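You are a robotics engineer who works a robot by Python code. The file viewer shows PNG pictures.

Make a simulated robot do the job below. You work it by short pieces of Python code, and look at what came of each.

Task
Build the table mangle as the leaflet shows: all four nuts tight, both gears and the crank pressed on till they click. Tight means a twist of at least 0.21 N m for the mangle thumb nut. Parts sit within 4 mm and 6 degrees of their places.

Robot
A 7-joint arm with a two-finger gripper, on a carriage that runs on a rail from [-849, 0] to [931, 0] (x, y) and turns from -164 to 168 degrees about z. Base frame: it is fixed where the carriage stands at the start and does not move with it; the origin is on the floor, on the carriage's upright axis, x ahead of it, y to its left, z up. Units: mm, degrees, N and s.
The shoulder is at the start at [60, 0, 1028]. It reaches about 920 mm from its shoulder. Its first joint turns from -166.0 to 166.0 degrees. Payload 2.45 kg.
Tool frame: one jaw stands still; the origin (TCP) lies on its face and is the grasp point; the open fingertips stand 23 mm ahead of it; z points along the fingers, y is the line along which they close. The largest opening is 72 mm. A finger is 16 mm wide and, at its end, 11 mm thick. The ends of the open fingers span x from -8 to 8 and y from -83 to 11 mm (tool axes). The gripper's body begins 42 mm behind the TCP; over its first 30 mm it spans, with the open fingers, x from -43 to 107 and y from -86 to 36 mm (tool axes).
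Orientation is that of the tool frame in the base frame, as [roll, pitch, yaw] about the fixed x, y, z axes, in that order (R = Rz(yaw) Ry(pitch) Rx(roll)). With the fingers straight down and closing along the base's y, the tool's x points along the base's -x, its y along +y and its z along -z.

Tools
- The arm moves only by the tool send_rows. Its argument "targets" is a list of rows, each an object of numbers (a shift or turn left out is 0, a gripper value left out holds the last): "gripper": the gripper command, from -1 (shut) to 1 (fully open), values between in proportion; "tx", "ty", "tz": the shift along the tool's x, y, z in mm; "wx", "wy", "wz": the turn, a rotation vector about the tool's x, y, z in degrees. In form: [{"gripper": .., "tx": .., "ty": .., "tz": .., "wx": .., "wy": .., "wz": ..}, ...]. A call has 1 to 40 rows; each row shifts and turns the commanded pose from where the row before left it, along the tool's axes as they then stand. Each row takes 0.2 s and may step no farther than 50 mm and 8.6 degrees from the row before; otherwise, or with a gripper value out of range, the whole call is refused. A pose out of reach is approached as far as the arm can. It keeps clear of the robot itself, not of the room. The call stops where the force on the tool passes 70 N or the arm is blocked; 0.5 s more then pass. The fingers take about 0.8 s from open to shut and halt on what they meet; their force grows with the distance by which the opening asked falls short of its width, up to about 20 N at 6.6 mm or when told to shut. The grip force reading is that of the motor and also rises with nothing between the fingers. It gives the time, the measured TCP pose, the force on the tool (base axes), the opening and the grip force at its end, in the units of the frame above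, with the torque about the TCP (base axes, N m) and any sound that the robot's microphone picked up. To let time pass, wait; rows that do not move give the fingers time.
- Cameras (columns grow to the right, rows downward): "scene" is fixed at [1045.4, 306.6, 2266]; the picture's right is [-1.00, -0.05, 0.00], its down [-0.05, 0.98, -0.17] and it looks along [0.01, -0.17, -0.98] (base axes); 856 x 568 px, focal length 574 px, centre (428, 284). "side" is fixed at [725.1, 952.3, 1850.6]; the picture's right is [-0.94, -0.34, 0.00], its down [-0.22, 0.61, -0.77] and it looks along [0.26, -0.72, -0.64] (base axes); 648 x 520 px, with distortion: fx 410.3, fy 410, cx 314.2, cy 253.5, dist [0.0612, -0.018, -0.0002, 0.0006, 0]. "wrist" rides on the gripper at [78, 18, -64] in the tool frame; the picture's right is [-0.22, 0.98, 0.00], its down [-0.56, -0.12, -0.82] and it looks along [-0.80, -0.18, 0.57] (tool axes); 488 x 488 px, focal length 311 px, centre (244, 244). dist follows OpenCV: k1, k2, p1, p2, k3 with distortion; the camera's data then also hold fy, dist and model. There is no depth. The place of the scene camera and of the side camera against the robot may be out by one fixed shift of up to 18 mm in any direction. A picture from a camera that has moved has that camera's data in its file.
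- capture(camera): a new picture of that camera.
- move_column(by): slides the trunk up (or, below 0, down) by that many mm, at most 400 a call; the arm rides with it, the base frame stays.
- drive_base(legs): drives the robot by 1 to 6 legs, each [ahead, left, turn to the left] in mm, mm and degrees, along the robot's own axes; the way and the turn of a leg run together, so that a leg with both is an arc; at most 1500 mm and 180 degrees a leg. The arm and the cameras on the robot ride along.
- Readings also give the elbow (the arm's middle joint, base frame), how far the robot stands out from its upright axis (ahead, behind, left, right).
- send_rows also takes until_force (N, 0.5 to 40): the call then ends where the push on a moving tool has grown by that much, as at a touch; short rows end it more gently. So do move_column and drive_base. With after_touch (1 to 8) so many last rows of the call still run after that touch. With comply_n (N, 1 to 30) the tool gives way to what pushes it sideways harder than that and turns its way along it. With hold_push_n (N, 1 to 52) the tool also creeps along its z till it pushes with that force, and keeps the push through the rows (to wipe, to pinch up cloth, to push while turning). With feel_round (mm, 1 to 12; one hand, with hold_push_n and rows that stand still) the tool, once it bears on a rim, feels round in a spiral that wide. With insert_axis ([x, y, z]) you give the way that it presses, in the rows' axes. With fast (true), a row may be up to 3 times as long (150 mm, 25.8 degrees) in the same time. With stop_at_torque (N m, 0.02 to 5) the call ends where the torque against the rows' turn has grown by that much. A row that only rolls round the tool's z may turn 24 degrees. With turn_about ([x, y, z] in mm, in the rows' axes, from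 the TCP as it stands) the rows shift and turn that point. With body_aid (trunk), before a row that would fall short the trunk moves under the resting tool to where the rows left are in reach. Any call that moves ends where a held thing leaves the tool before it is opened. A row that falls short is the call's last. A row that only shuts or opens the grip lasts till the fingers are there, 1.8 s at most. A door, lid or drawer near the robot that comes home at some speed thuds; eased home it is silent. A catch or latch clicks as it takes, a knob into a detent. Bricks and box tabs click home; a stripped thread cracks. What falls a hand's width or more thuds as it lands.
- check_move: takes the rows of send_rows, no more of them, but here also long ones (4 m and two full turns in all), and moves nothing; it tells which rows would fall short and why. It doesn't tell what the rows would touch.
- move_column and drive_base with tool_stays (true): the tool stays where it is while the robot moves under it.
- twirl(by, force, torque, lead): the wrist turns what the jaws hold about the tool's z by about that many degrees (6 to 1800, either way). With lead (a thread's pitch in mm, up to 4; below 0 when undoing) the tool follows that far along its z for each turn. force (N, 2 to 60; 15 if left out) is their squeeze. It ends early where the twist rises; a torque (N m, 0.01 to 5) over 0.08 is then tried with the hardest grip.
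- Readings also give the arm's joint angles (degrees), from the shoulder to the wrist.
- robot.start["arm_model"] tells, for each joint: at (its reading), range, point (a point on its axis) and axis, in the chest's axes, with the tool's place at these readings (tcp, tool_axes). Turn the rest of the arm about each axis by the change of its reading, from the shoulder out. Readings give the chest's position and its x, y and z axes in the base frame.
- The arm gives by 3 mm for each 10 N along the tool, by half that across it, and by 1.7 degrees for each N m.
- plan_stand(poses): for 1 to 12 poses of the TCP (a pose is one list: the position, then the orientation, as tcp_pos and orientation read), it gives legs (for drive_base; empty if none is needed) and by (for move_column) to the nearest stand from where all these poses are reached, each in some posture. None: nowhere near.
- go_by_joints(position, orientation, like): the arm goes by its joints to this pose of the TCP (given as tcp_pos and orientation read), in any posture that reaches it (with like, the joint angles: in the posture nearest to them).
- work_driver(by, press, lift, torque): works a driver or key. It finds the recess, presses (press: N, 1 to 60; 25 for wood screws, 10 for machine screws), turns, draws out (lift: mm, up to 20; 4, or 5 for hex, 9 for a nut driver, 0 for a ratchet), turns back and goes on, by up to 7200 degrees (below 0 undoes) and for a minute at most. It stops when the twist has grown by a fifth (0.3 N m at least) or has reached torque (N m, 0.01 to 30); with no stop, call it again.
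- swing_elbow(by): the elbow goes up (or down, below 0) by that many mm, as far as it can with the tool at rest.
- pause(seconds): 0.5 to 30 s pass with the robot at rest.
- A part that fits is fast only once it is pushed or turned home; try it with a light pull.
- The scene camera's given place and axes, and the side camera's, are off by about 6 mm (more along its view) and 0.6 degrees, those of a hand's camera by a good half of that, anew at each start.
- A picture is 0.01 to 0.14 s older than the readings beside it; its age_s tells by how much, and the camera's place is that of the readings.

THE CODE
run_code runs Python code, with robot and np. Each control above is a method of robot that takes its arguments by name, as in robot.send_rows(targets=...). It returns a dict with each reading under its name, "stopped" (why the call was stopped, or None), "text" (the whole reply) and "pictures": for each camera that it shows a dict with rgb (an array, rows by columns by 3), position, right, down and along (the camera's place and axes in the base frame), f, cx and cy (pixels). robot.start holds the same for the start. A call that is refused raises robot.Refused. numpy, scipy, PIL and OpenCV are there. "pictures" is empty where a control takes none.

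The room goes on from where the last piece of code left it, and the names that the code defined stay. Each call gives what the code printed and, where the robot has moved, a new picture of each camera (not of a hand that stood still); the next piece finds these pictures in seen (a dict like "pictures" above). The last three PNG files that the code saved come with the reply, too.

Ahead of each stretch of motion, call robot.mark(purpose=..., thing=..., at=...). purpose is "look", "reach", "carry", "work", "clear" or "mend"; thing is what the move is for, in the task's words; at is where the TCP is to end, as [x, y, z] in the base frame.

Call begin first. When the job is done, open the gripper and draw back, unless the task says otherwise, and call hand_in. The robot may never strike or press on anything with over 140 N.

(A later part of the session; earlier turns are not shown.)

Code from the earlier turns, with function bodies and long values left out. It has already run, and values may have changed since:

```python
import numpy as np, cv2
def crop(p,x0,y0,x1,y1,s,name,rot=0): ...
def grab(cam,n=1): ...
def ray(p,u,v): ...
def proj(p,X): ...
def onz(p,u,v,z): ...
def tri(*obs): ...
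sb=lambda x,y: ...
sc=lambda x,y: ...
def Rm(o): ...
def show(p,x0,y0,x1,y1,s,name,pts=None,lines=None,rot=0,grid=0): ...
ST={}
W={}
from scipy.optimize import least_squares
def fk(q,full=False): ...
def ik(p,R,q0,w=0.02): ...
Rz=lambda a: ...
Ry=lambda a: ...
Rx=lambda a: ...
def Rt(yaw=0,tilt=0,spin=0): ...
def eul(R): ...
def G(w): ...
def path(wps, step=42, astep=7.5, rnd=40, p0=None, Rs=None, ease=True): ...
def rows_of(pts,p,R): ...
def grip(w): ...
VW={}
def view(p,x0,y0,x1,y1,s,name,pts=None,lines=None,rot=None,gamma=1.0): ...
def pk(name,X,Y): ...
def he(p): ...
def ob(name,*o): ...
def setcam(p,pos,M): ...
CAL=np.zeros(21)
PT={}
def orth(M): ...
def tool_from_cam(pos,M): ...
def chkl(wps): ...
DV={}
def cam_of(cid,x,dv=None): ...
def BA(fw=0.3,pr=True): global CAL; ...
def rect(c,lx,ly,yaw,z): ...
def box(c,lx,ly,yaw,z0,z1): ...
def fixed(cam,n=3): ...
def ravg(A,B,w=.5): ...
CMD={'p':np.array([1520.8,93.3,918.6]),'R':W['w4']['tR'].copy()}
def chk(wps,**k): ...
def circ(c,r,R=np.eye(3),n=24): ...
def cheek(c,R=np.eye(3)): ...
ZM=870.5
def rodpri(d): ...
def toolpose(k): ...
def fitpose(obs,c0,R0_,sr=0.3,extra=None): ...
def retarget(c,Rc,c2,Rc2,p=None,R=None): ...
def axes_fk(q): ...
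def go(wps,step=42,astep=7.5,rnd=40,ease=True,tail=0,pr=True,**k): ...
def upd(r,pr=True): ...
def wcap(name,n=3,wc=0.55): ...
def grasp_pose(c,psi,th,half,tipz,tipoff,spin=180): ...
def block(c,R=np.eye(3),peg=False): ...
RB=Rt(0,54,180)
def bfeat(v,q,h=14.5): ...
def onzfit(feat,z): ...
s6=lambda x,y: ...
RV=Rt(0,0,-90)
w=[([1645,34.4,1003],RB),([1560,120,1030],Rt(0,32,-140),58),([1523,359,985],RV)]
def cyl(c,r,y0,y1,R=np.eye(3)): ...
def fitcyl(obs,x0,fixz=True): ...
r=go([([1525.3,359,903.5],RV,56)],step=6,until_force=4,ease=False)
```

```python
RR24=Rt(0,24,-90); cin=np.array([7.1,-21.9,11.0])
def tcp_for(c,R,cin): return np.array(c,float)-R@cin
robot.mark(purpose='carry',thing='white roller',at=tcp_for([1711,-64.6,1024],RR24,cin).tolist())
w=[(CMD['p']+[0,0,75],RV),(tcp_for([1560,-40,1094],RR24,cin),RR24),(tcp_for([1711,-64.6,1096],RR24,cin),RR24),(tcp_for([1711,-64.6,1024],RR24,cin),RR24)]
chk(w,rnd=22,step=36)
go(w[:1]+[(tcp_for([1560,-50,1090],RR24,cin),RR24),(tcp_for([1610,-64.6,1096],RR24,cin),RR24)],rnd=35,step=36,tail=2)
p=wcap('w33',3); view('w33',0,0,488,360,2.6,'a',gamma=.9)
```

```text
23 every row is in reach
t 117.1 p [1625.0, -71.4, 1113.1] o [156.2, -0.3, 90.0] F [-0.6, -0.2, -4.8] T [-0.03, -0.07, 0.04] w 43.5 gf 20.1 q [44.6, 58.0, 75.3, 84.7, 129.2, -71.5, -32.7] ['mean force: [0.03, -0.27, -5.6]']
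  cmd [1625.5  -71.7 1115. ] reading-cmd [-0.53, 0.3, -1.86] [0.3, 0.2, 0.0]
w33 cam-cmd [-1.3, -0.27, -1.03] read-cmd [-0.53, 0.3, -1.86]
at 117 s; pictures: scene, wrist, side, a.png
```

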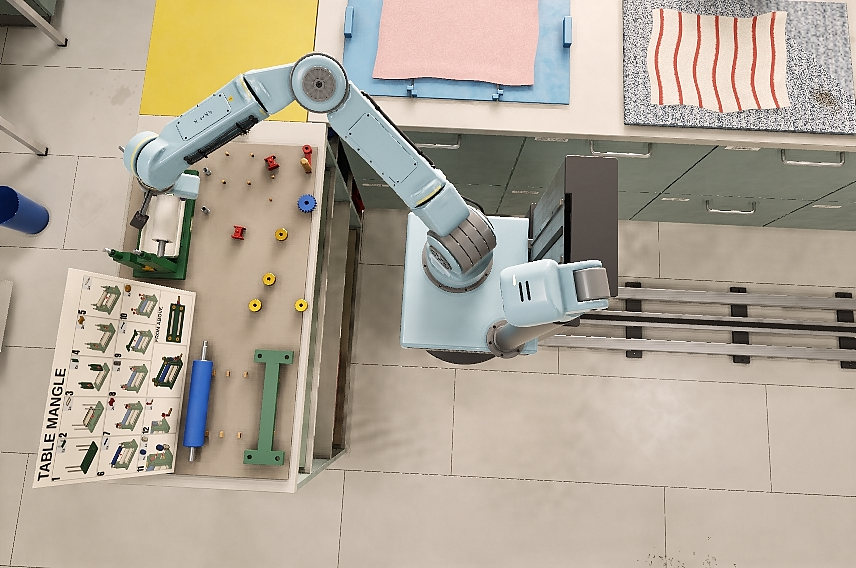

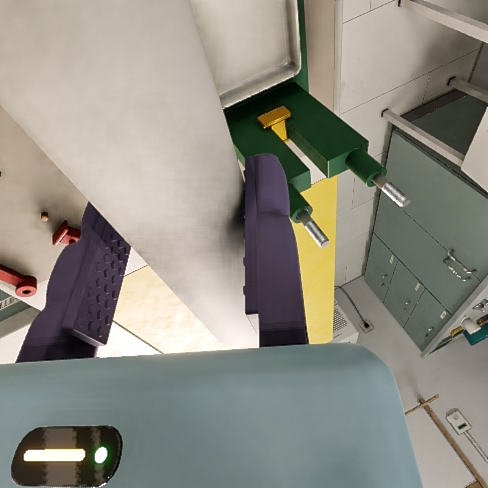

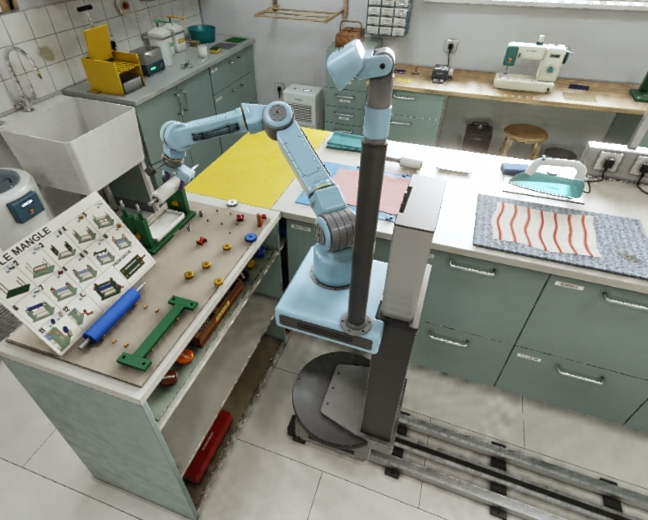

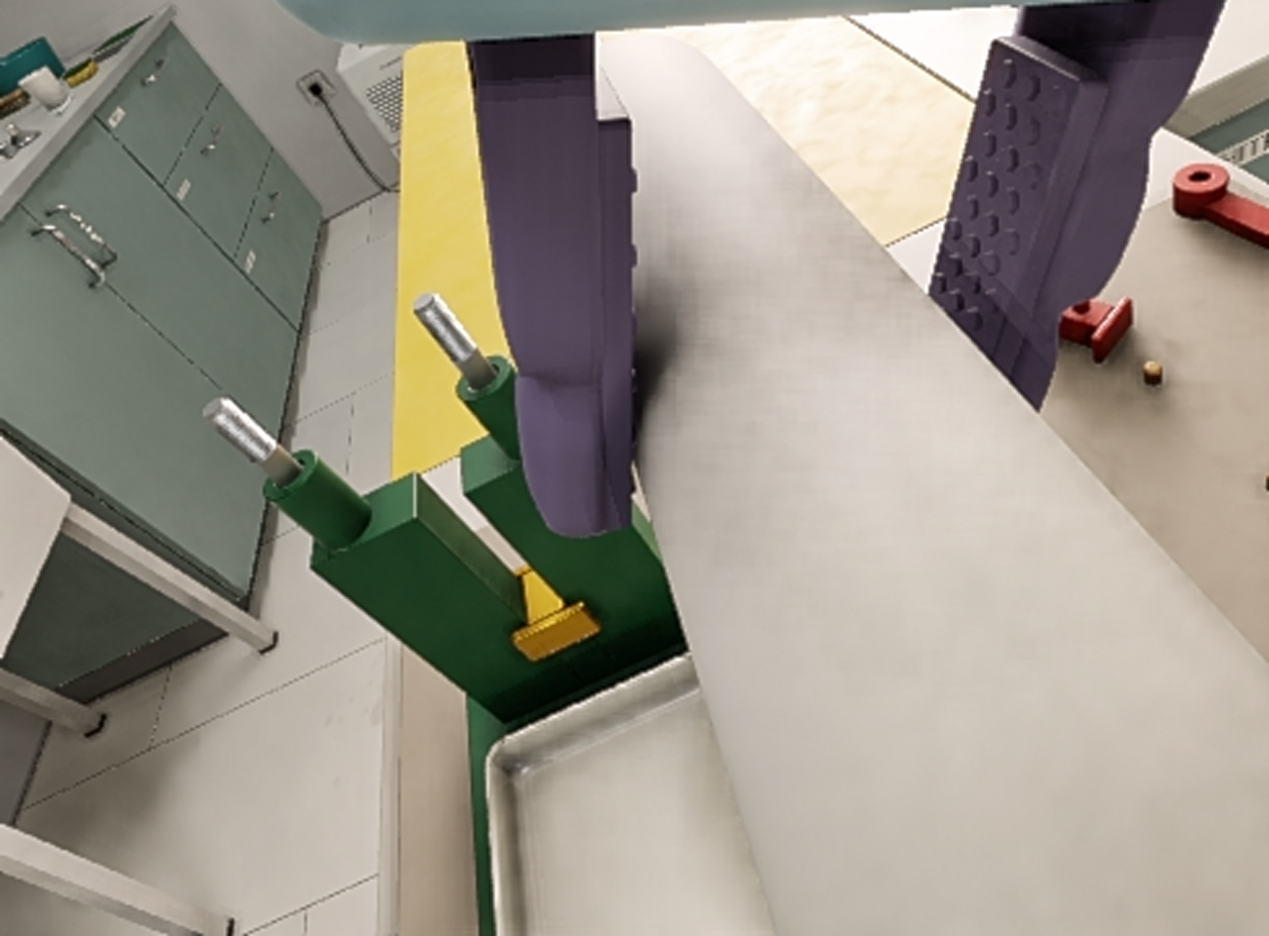

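```python
VW['w33a']=VW['a']
def fitcyl_tool(v,qs,r=21.9):
    ct=cam_of('tool',CAL)
    def f(z):
        c=np.array([0,z[0],z[1]]);a=np.array([1,np.radians(z[2]),np.radians(z[3])]);out=[]
        for q in qs:
            _,u,v_=pk(v,*q);o,d=ray(ct,u,v_);n=np.cross(d,a);n/=np.linalg.norm(n);out.append(abs((c-o)@n)-r)
        return np.r_[out,z[3]*0.3]
    s=least_squares(f,[-22,11,0,0]);return np.round(s.x,2).tolist(),np.round(s.fun,2).tolist()
print(fitcyl_tool('a',[(776,932),(690,660),(640,485),(1265,662),(887,246),(740,92)]))
print([onz(*pk('a',*q),1068.7) for q in((214,405),(425,300))])
go([(tcp_for([1711,-64.6,1097],RR24,cin),RR24),(tcp_for([1711,-64.6,1024],RR24,cin),RR24)],rnd=15,step=30,tail=2)
p=wcap('w34',3); view('w34',0,0,488,360,2.6,'a',gamma=.9,lines=cheek([1711.7,-180.3,886.5]))
Sx=fixed('scene');Dx=fixed('side')
L=cyl([1711,-64.6,1024],22,-97,97)+cyl([1711,-64.6,1024],6.5,97,131)+[[np.array([1711,-230,1024]),np.array([1711,70,1024])]]
view(Sx,90,200,190,290,10,'b',lines=L); view(Dx,105,155,205,255,10,'c',lines=L)
```

```text
([-21.06, 11.27, -0.03, 0.11], [-0.12, 0.2, -0.09, -0.17, 0.32, -0.16, 0.03])
[array([1745.1, -183.2, 1068.7]), array([1679.6, -182.4, 1068.7])]
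t 119.2 p [1727.0, -72.5, 1041.6] o [156.1, -0.2, 89.9] F [-0.7, 0.5, -4.6] T [-0.04, -0.1, 0.0] w 43.5 gf 19.7 q [30.5, 71.4, 70.8, 58.5, 126.1, -73.6, -43.4] ['mean force: [-0.17, 0.02, -5.55]']
  cmd [1726.5  -71.7 1043. ] reading-cmd [0.47, -0.8, -1.36] [0.2, 0.1, -0.1]
w34 cam-cmd [-0.6, -1.51, 0.04] read-cmd [0.47, -0.8, -1.36]
at 119 s; pictures: scene, wrist, side, a.png, b.png, c.png
```

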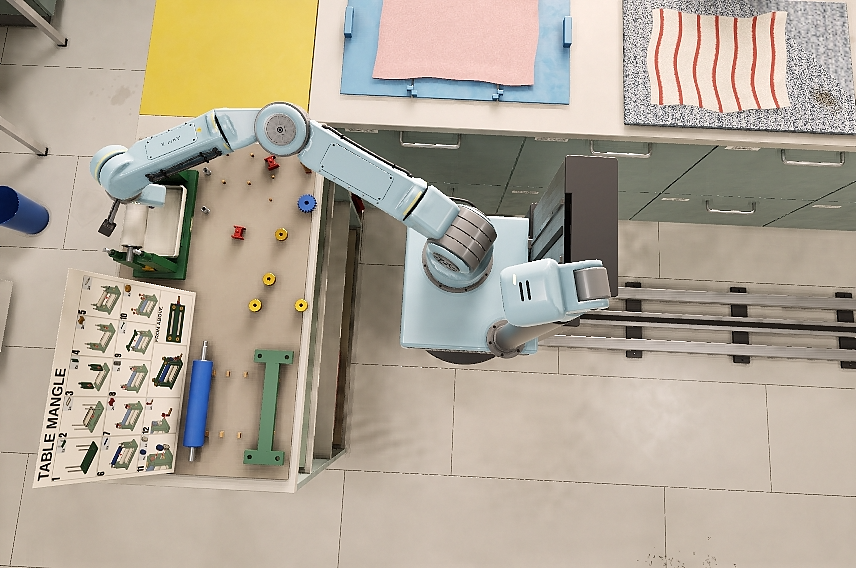

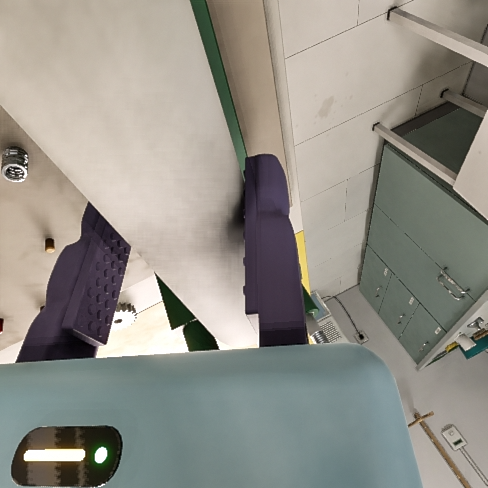

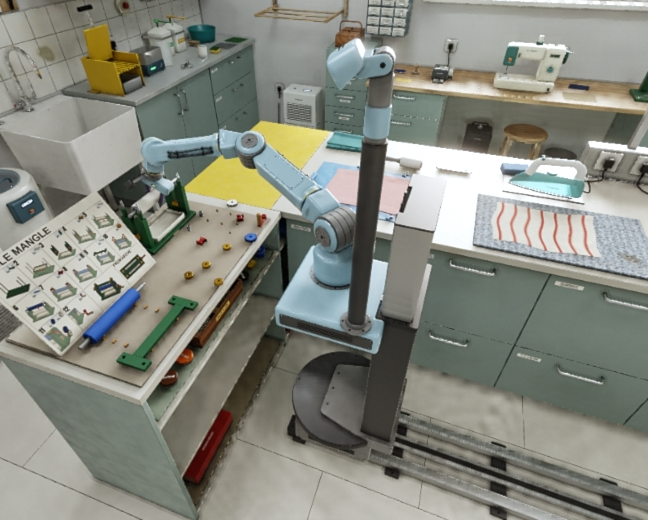

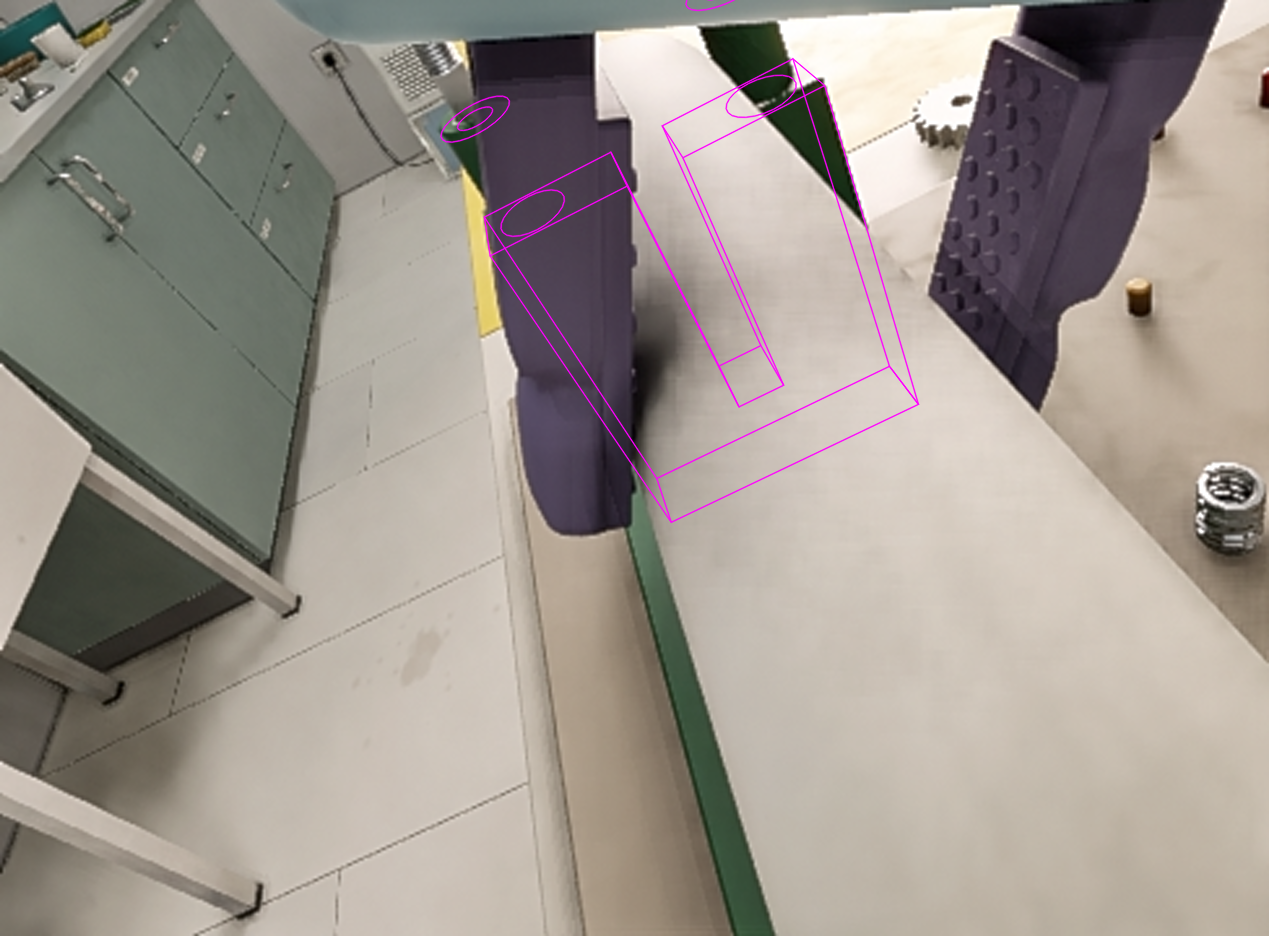

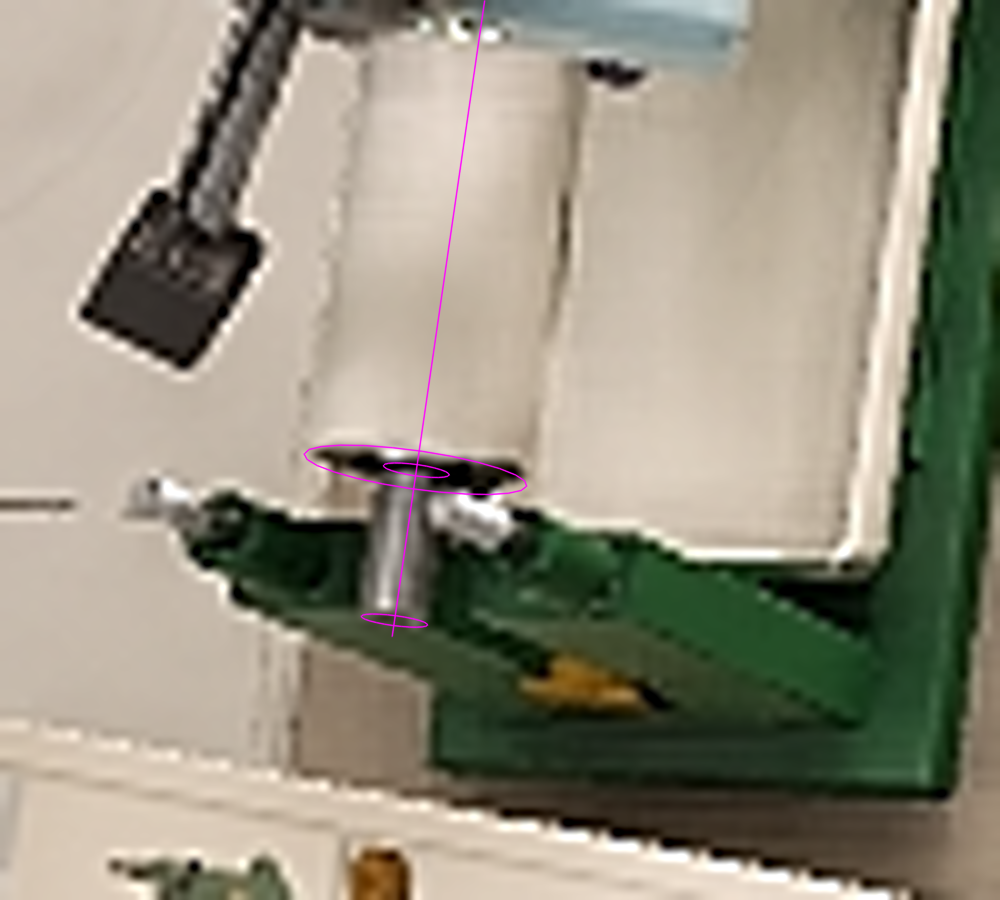

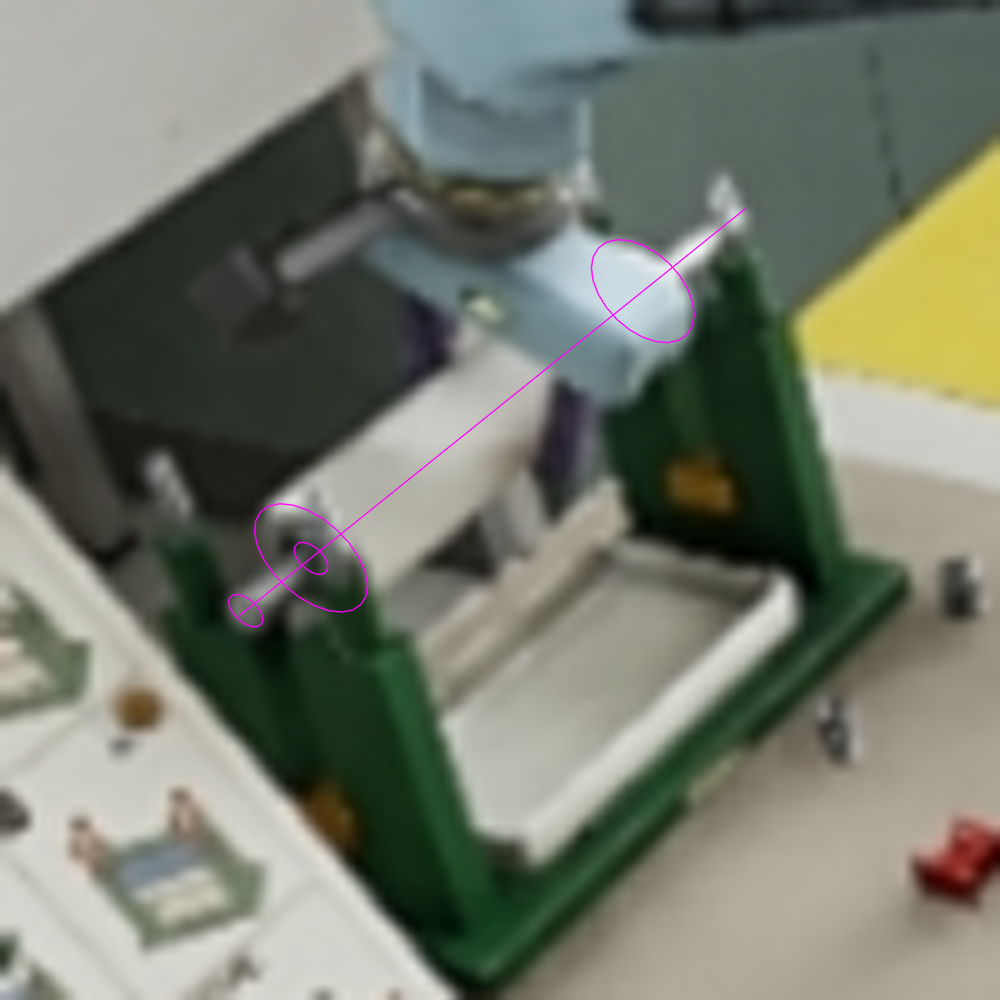

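```python
RR=Rz(0.25)@RR24; cin=np.array([7.1,-21.3,11.2])
robot.mark(purpose='carry',thing='white roller',at=tcp_for([1711,-64.6,943],RR,cin).tolist())
r=go([(tcp_for([1711,-64.4,1019],RR,cin),RR),(tcp_for([1711,-64.4,1000],RR,cin),RR)],step=5,until_force=3.5,ease=False,rnd=0)
if not r['stopped']:
    go([(tcp_for([1711,-64.4,966],RR,cin),RR)],step=16)
    r=go([(tcp_for([1711,-64.4,938],RR,cin),RR)],step=4,until_force=4.5,ease=False)
print(CMD['p']+RR@cin)
p=wcap('w35',3); view('w35',0,0,488,360,2.6,'a',gamma=.9,lines=cheek([1711.7,-180.3,886.5]))
c=CMD['p']+RR@cin
Sx=fixed('scene');Dx=fixed('side')
L=cyl(c,22,-97,97)+cyl(c,6.5,97,131)
view(Sx,100,200,200,290,10,'b',lines=L); view(Dx,105,165,205,265,10,'c',lines=L)
```

```text
t 120.6 p [1726.8, -72.2, 1017.7] o [156.1, -0.2, 90.0] F [-0.3, 0.5, -5.5] T [-0.03, -0.09, 0.0] w 43.5 gf 19.8 q [30.7, 72.9, 69.7, 59.8, 123.9, -70.9, -43.0] []
  cmd [1725.9  -71.4 1018.9] reading-cmd [0.87, -0.77, -1.2] [0.2, 0.1, -0.25]
t 122.1 p [1726.3, -70.8, 983.5] o [156.1, -0.2, 90.0] F [0.2, -0.2, -5.0] T [-0.03, -0.07, -0.01] w 43.5 gf 19.7 q [31.1, 75.8, 69.7, 61.1, 119.7, -68.6, -41.8] []
  cmd [1725.9  -71.4  984.9] reading-cmd [0.37, 0.63, -1.4] [0.2, 0.1, -0.25]
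t 123.9 p [1726.1, -72.3, 966.1] o [156.1, -0.2, 90.0] F [-0.5, 0.4, -4.9] T [-0.05, -0.06, -0.01] w 43.5 gf 19.7 q [31.0, 77.0, 68.7, 61.5, 118.4, -66.9, -41.8] ["stopped in row 7: the force on the tool changed by as much as was asked; the commanded pose now lies on the row's line, as far along as the tool got"]
  cmd [1725.9  -71.4  966.1] reading-cmd [0.17, -0.87, 0.0] [0.2, 0.1, -0.25]
[1711.   -64.4  947.2]
w35 cam-cmd [0.28, -0.55, 0.58] read-cmd [0.17, -0.87, 0.0]
at 124 s; pictures: scene, wrist, side, a.png, b.png, c.png
```

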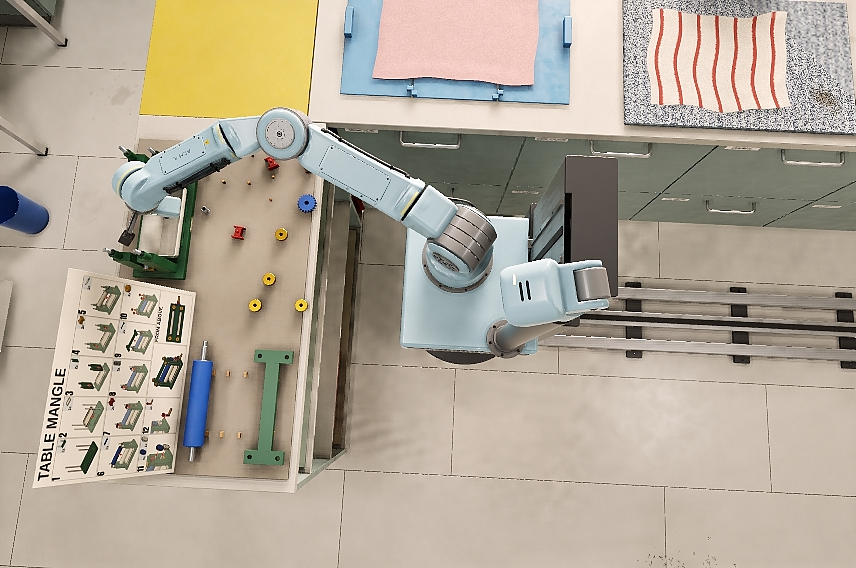

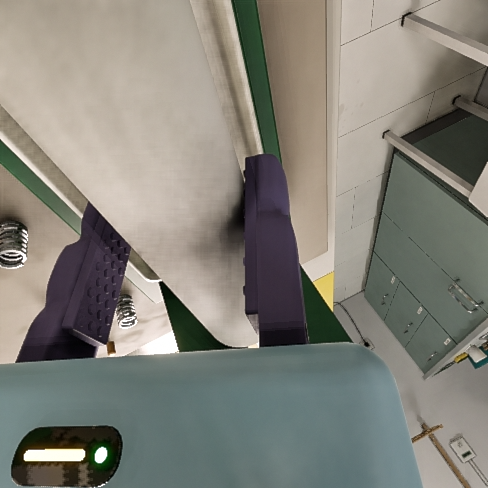

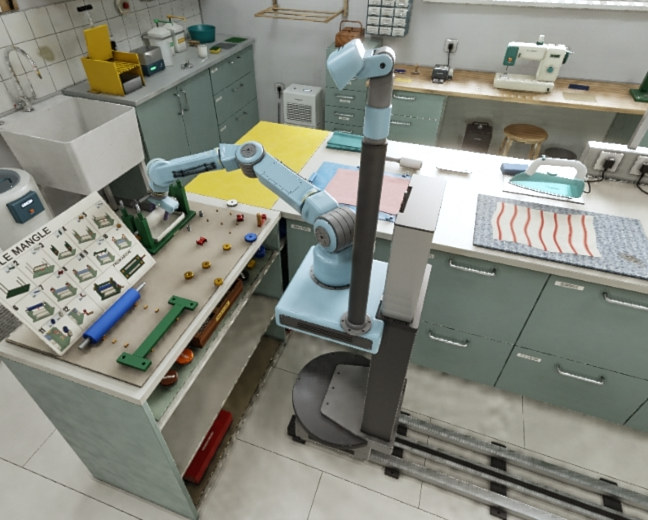

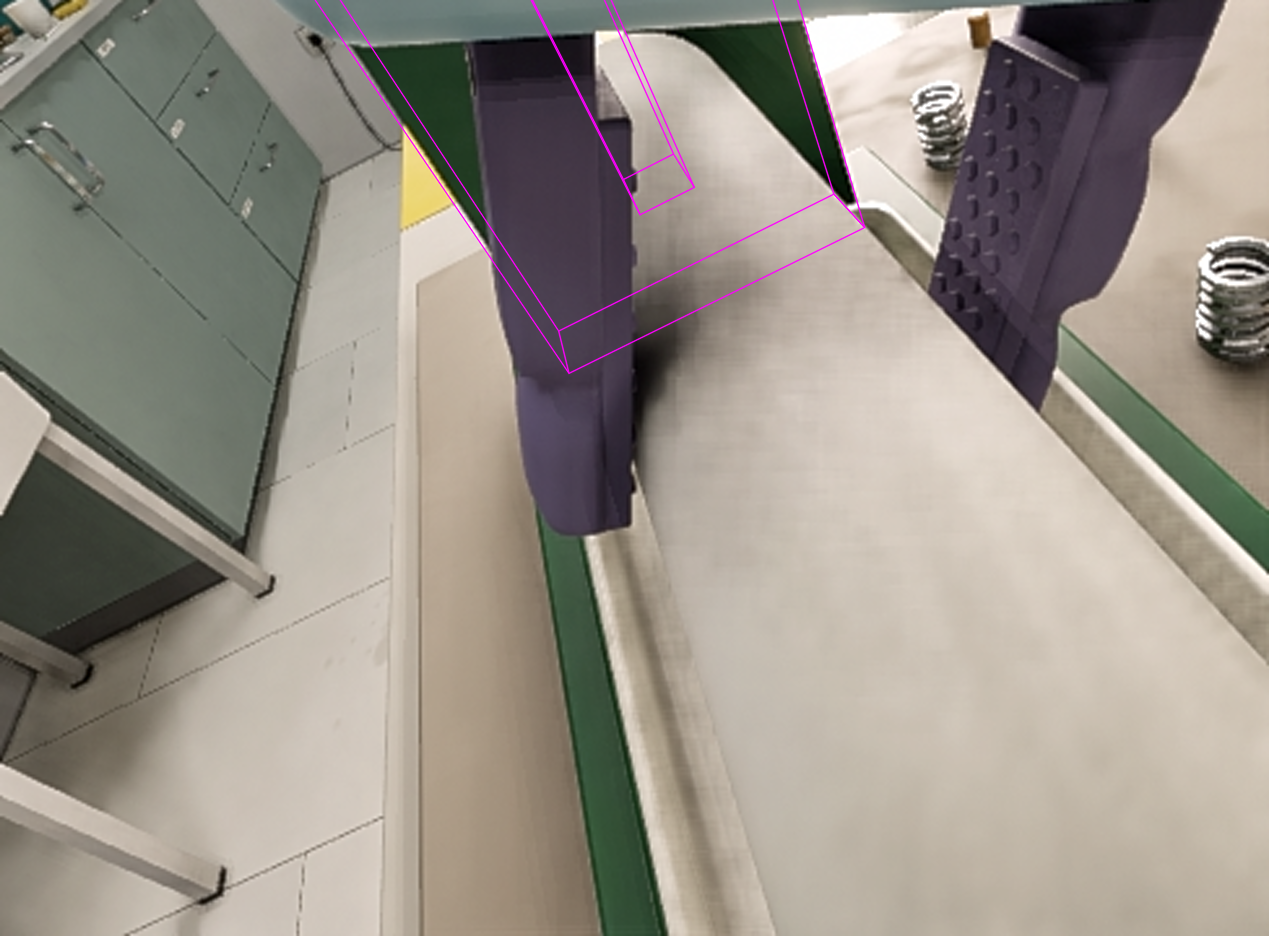

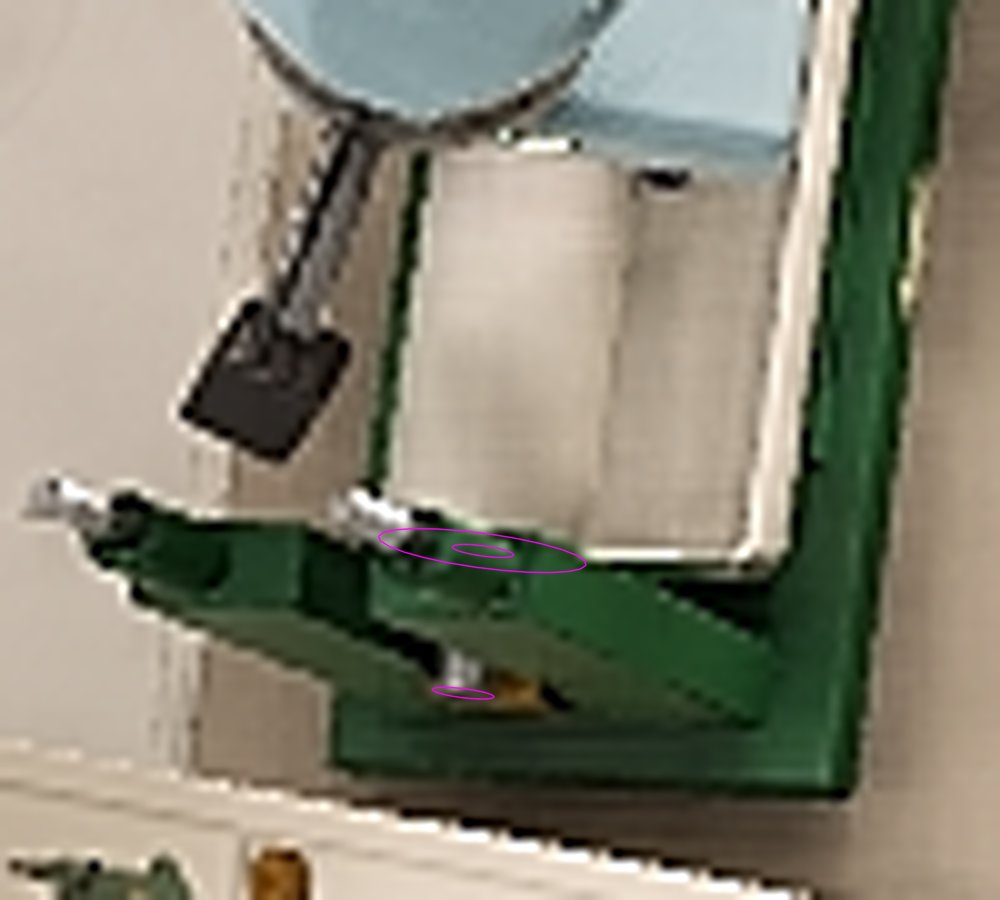

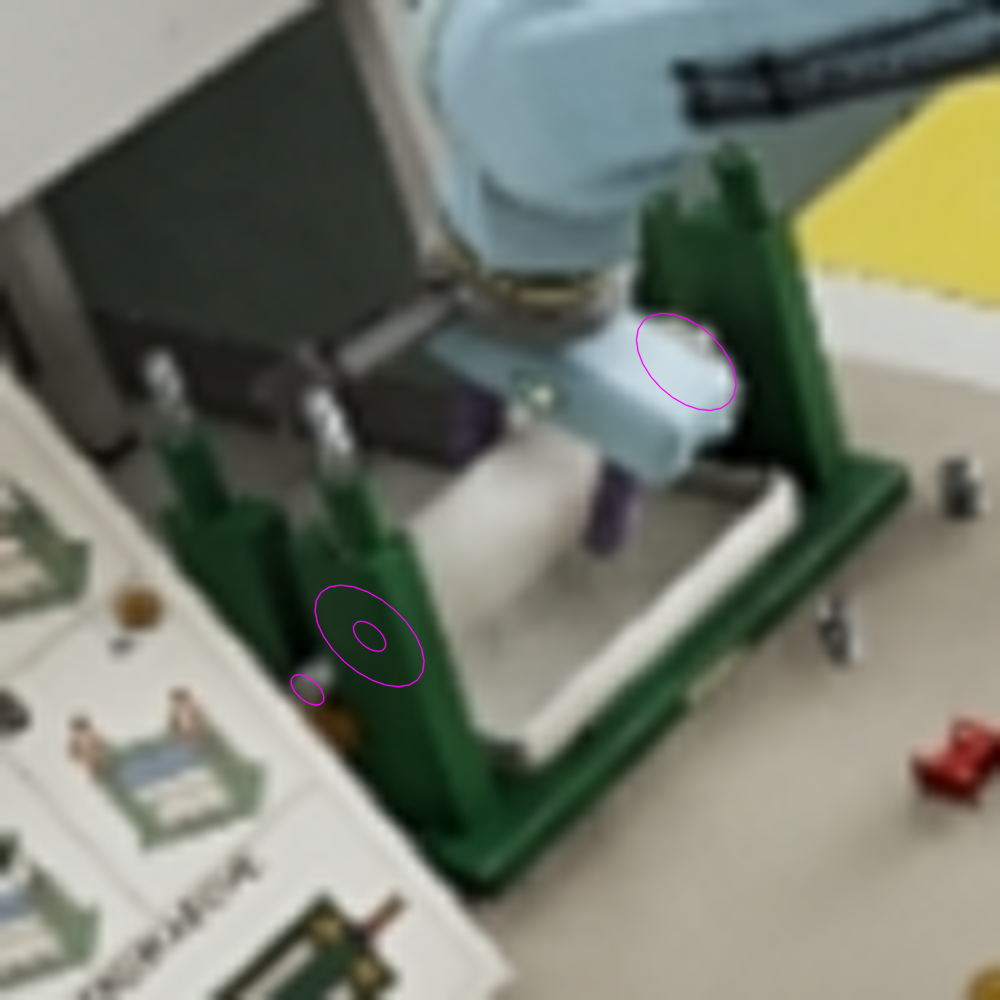

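```python
r=go([(CMD['p']+[0,0,-3.8],RR)],tail=3)
print(CMD['p']+RR@cin)
```

```text
t 124.8 p [1726.2, -72.4, 966.0] o [156.1, -0.2, 89.9] F [1.2, -0.5, 2.3] T [-0.13, -0.01, -0.13] w 43.5 gf 19.8 q [30.9, 77.1, 68.7, 61.2, 118.5, -67.0, -41.9] ['mean force: [-0.3, -0.17, 2.73]']
  cmd [1725.9  -71.4  962.3] reading-cmd [0.27, -0.97, 3.7] [0.2, 0.1, -0.35]
[1711.   -64.4  943.4]
at 125 s; pictures: scene, wrist, side
```

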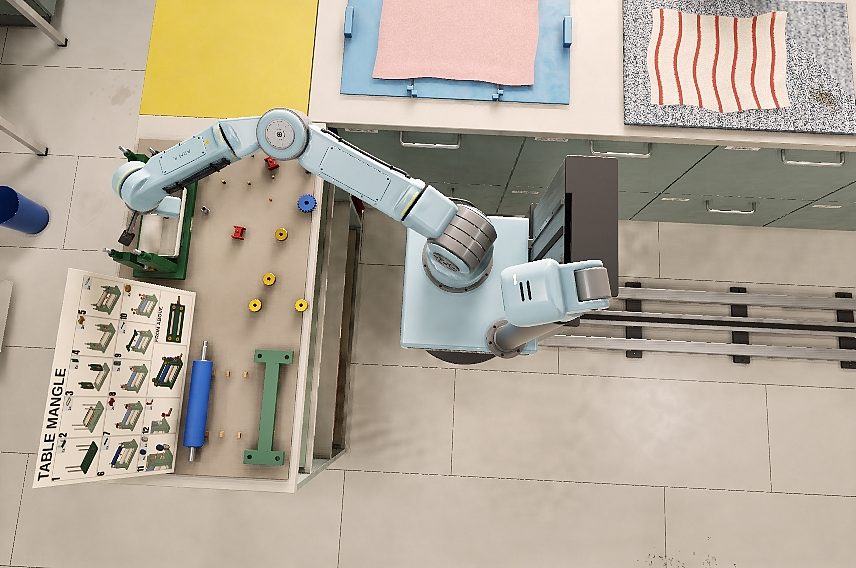

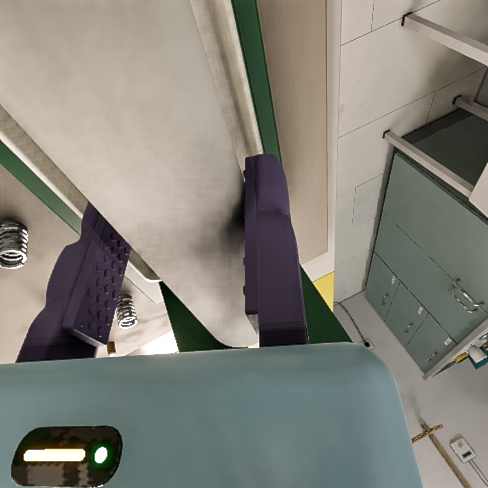

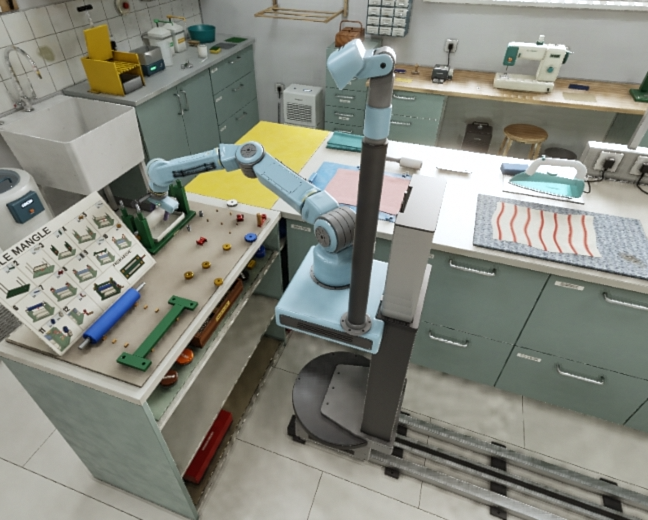

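```python
robot.mark(purpose='clear',thing='white roller',at=[1660,-60,1060])
p0=CMD['p']+[0,0,3.5]
go([(p0+RR[:,1]*3,RR,56)],tail=1)
go([(p0+RR[:,1]*3-RR[:,2]*45,RR),([1640,-55,1040],Rt(0,12,-90))],rnd=20,step=30,tail=2)
p=wcap('w36',4); view('w36',240,100,440,330,5,'a',gamma=.7,lines=cyl([1711.5,-64.5,944],22,-97,97)+cyl([1711.5,-64.5,944],7.2,-97,-101))
view('w36',240,100,440,330,5,'b',gamma=.7)
```

```text
t 125.7 p [1728.7, -70.8, 966.4] o [156.1, -0.2, 89.9] F [0.4, -0.2, 0.3] T [0.03, 0.02, 0.01] w 55.5 gf 0.1 q [30.5, 77.2, 68.8, 60.4, 118.8, -67.2, -42.3] []
  cmd [1728.7  -71.4  967. ] reading-cmd [0.03, 0.62, -0.62] [0.2, 0.1, -0.35]
t 127.7 p [1640.5, -55.6, 1042.1] o [168.0, 0.0, 89.9] F [0.2, -0.5, 0.0] T [0.01, 0.01, 0.01] w 55.5 gf 0.1 q [36.2, 65.5, 70.0, 75.6, 135.6, -81.1, -33.1] ['mean force: [-0.09, -0.21, -0.15]']
  cmd [1640.  -55. 1040.] reading-cmd [0.5, -0.6, 2.1] [0.0, -0.0, -0.1]
w36 cam-cmd [-0.8, 0.12, 1.0] read-cmd [0.5, -0.6, 2.1]
at 128 s; pictures: scene, wrist, side, a.png, b.png
```

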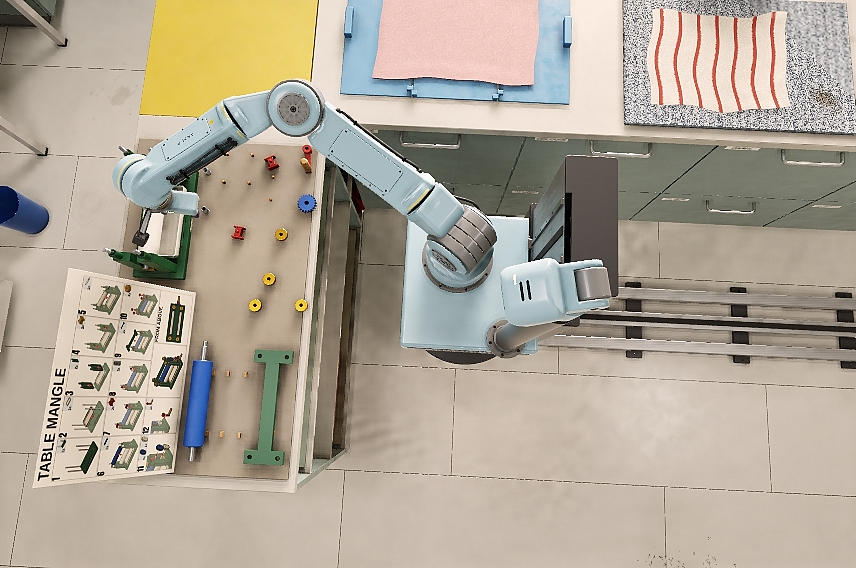

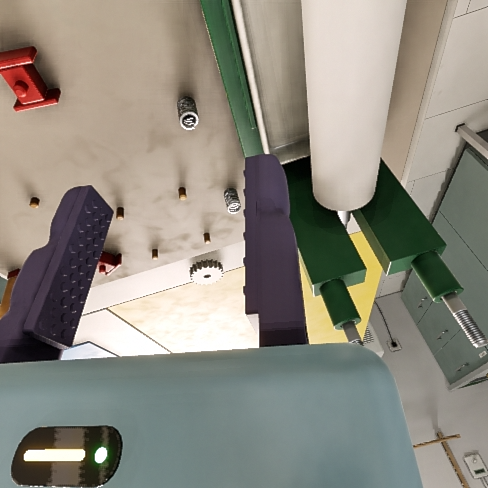

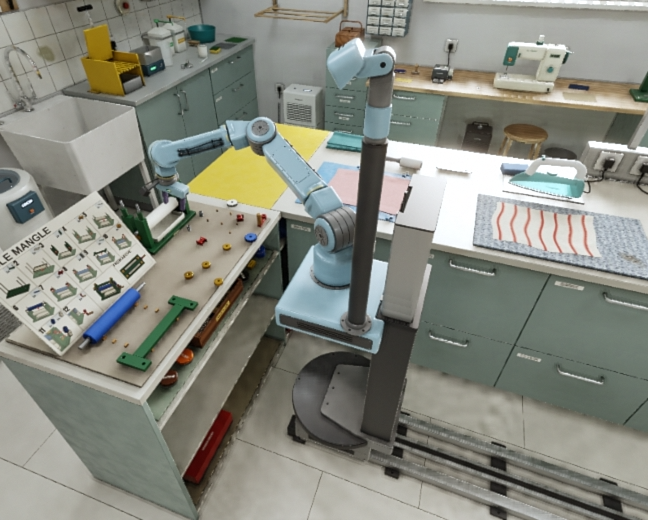

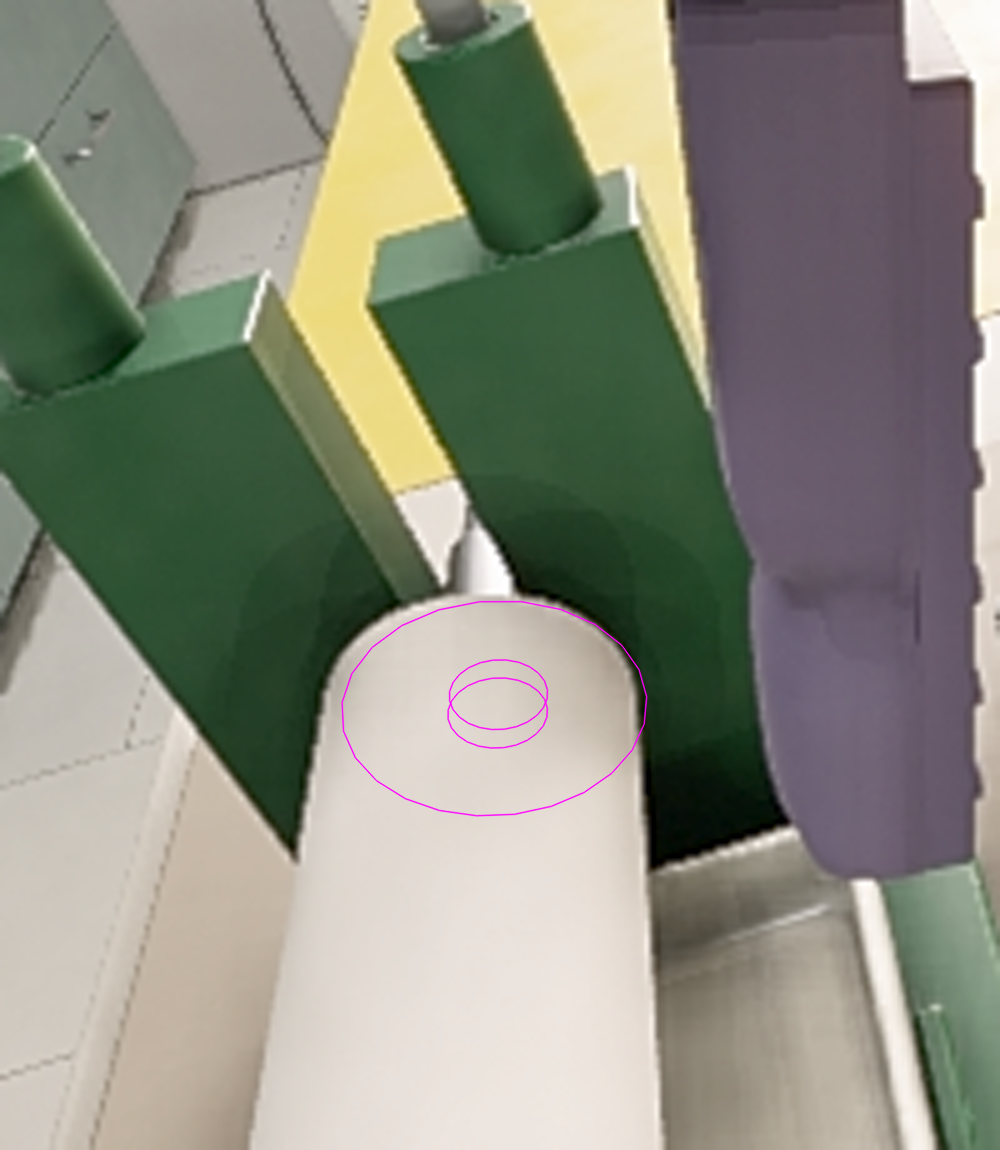

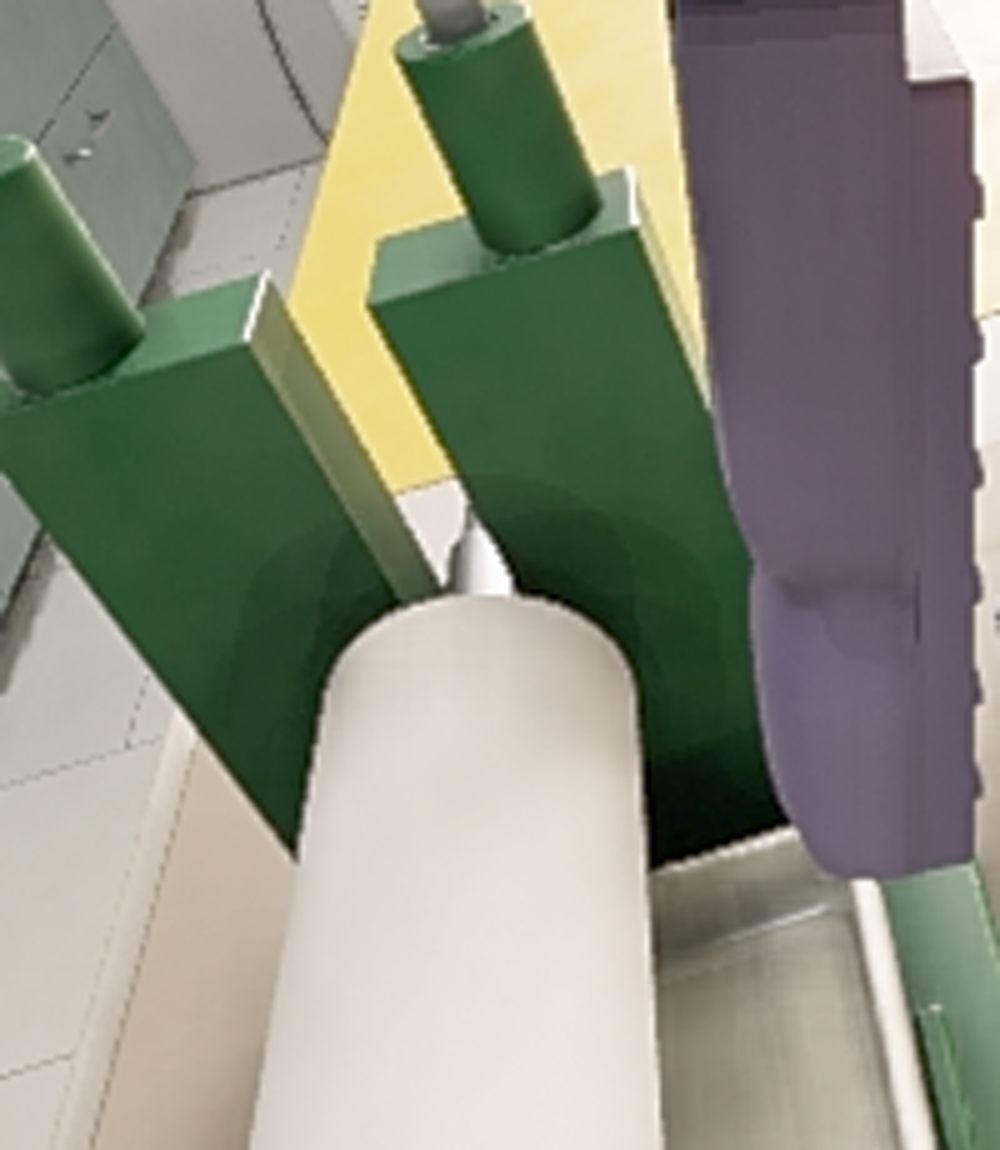

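```python
def resect(k,obs,st=1.2,sr=0.12):
    def f(z):
        c=cam_of(k,CAL,z); return np.r_[np.concatenate([(proj(c,X)-[u,v])/.5 for (_,u,v),X in obs]),z[:3]/st,z[3:]/sr]
    s=least_squares(f,np.zeros(6),loss='soft_l1'); DV[k]=s.x; W[k].update(cam_of(k,CAL)); print('resect',k,np.round(s.x,2).tolist(),np.round(s.fun[:-6]*.5,1).tolist())
cAc=np.array([1711.7,-180.3,886.5])
resect('w36',[(pk('b',246,345),cAc+[8,10,121]),(pk('b',268,272),cAc+[8,-10,121]),(pk('b',366,305),cAc+[-8,10,121]),(pk('b',637,228),cAc+[-45,10,121]),(pk('b',973,860),PT['base_top_n-']) if 0 else (pk('b',628,168),cAc+[-45,-10,121]),((W['w36'],188.5,120.5),PT['spring1']),((W['w36'],233.5,208),PT['spring2'])])
def fitcyl2(obs,c0,r=21.9):
    def f(z):
        c=np.array([z[0],-64.5,z[1]]);a=np.array([np.radians(z[2]),1,np.radians(z[3])]);out=[]
        for o_ in obs:
            o,d=ray(*o_);n=np.cross(d,a);n/=np.linalg.norm(n);out.append(abs((c-o)@n)-r)
        return np.r_[out,z[2]*.2,z[3]*.05]
    s=least_squares(f,[c0[0],c0[2],0,0]);return np.round(s.x,2).tolist(),np.round(s.fun,2).tolist()
view('w36',280,0,430,220,5,'c',gamma=.7)
print(fitcyl2([pk('b',250,1145),pk('b',318,720),pk('b',665,1145),pk('b',641,740),(W['w36'],406,2),(W['w36'],301.3,2)],[1711,0,945]))
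```

```text
resect w36 [-0.08, 0.07, -2.3, -0.06, 0.08, 0.05] [0.3, 0.0, 0.1, -0.1, 0.3, -1.0, -0.3, -0.4, -1.0, 0.2, -0.0, 0.4, 0.0, 1.2]
([1711.64, 945.14, 0.66, -2.16], [-0.03, 0.04, 0.02, 0.03, -0.01, -0.05, 0.13, -0.11])
at 128 s; pictures: c.png
```

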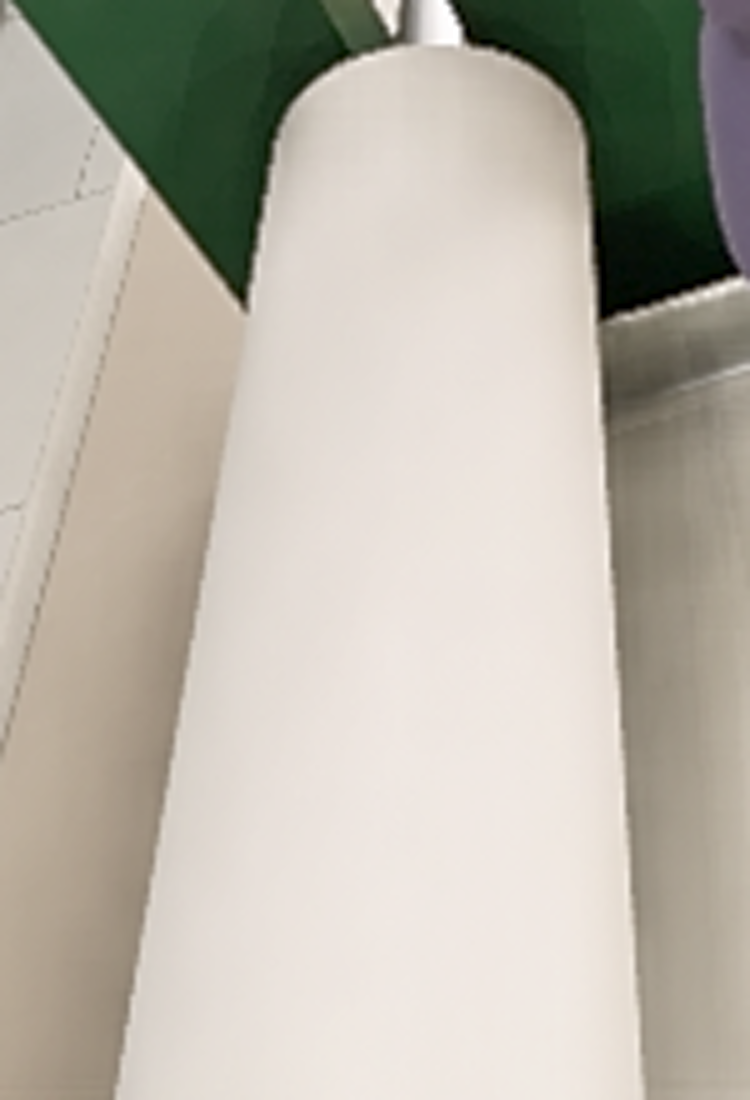

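```python
for q in((277,232),(180,590),(90,930),(275,219),(60,885)): print([onz(*pk('w31a',*q),z) for z in(ZM,877)])
w=[([1585,60,1040],RV),([1600.5,359,985],RV,56)]
chk(w)
robot.mark(purpose='reach',thing='blue roller',at=[1600.5,359,985])
go(w,tail=2)
p=wcap('w37',4); view('w37',0,0,488,488,2.4,'a',gamma=.8)
view('w37',280,290,440,440,7,'b',gamma=.6)
```

```text
[array([1621.1,  105. ,  870.5]), array([1618.1,  117.2,  877. ])]
[array([1621.4,  286.9,  870.5]), array([1618.4,  292.3,  877. ])]
[array([1621.2,  359.1,  870.5]), array([1618.2,  361.8,  877. ])]
[array([1623.5,   92.9,  870.5]), array([1620.4,  105.5,  877. ])]
[array([1628.8,  350.3,  870.5]), array([1625.5,  353.3,  877. ])]
13 every row is in reach
t 130.8 p [1600.3, 357.9, 985.8] o [179.7, 0.0, 89.8] F [0.5, -0.2, -0.3] T [0.04, -0.03, -0.03] w 55.5 gf 0.0 q [-14.5, 76.4, 63.3, 40.9, 150.1, -100.8, -8.4] ['mean force: [0.0, 0.29, -0.42]']
  cmd [1600.5  359.   985. ] reading-cmd [-0.2, -1.1, 0.8] [-0.0, -0.3, -0.2]
w37 cam-cmd [-0.12, -0.78, 1.36] read-cmd [-0.2, -1.1, 0.8]
at 131 s; pictures: scene, wrist, side, a.png, b.png
```

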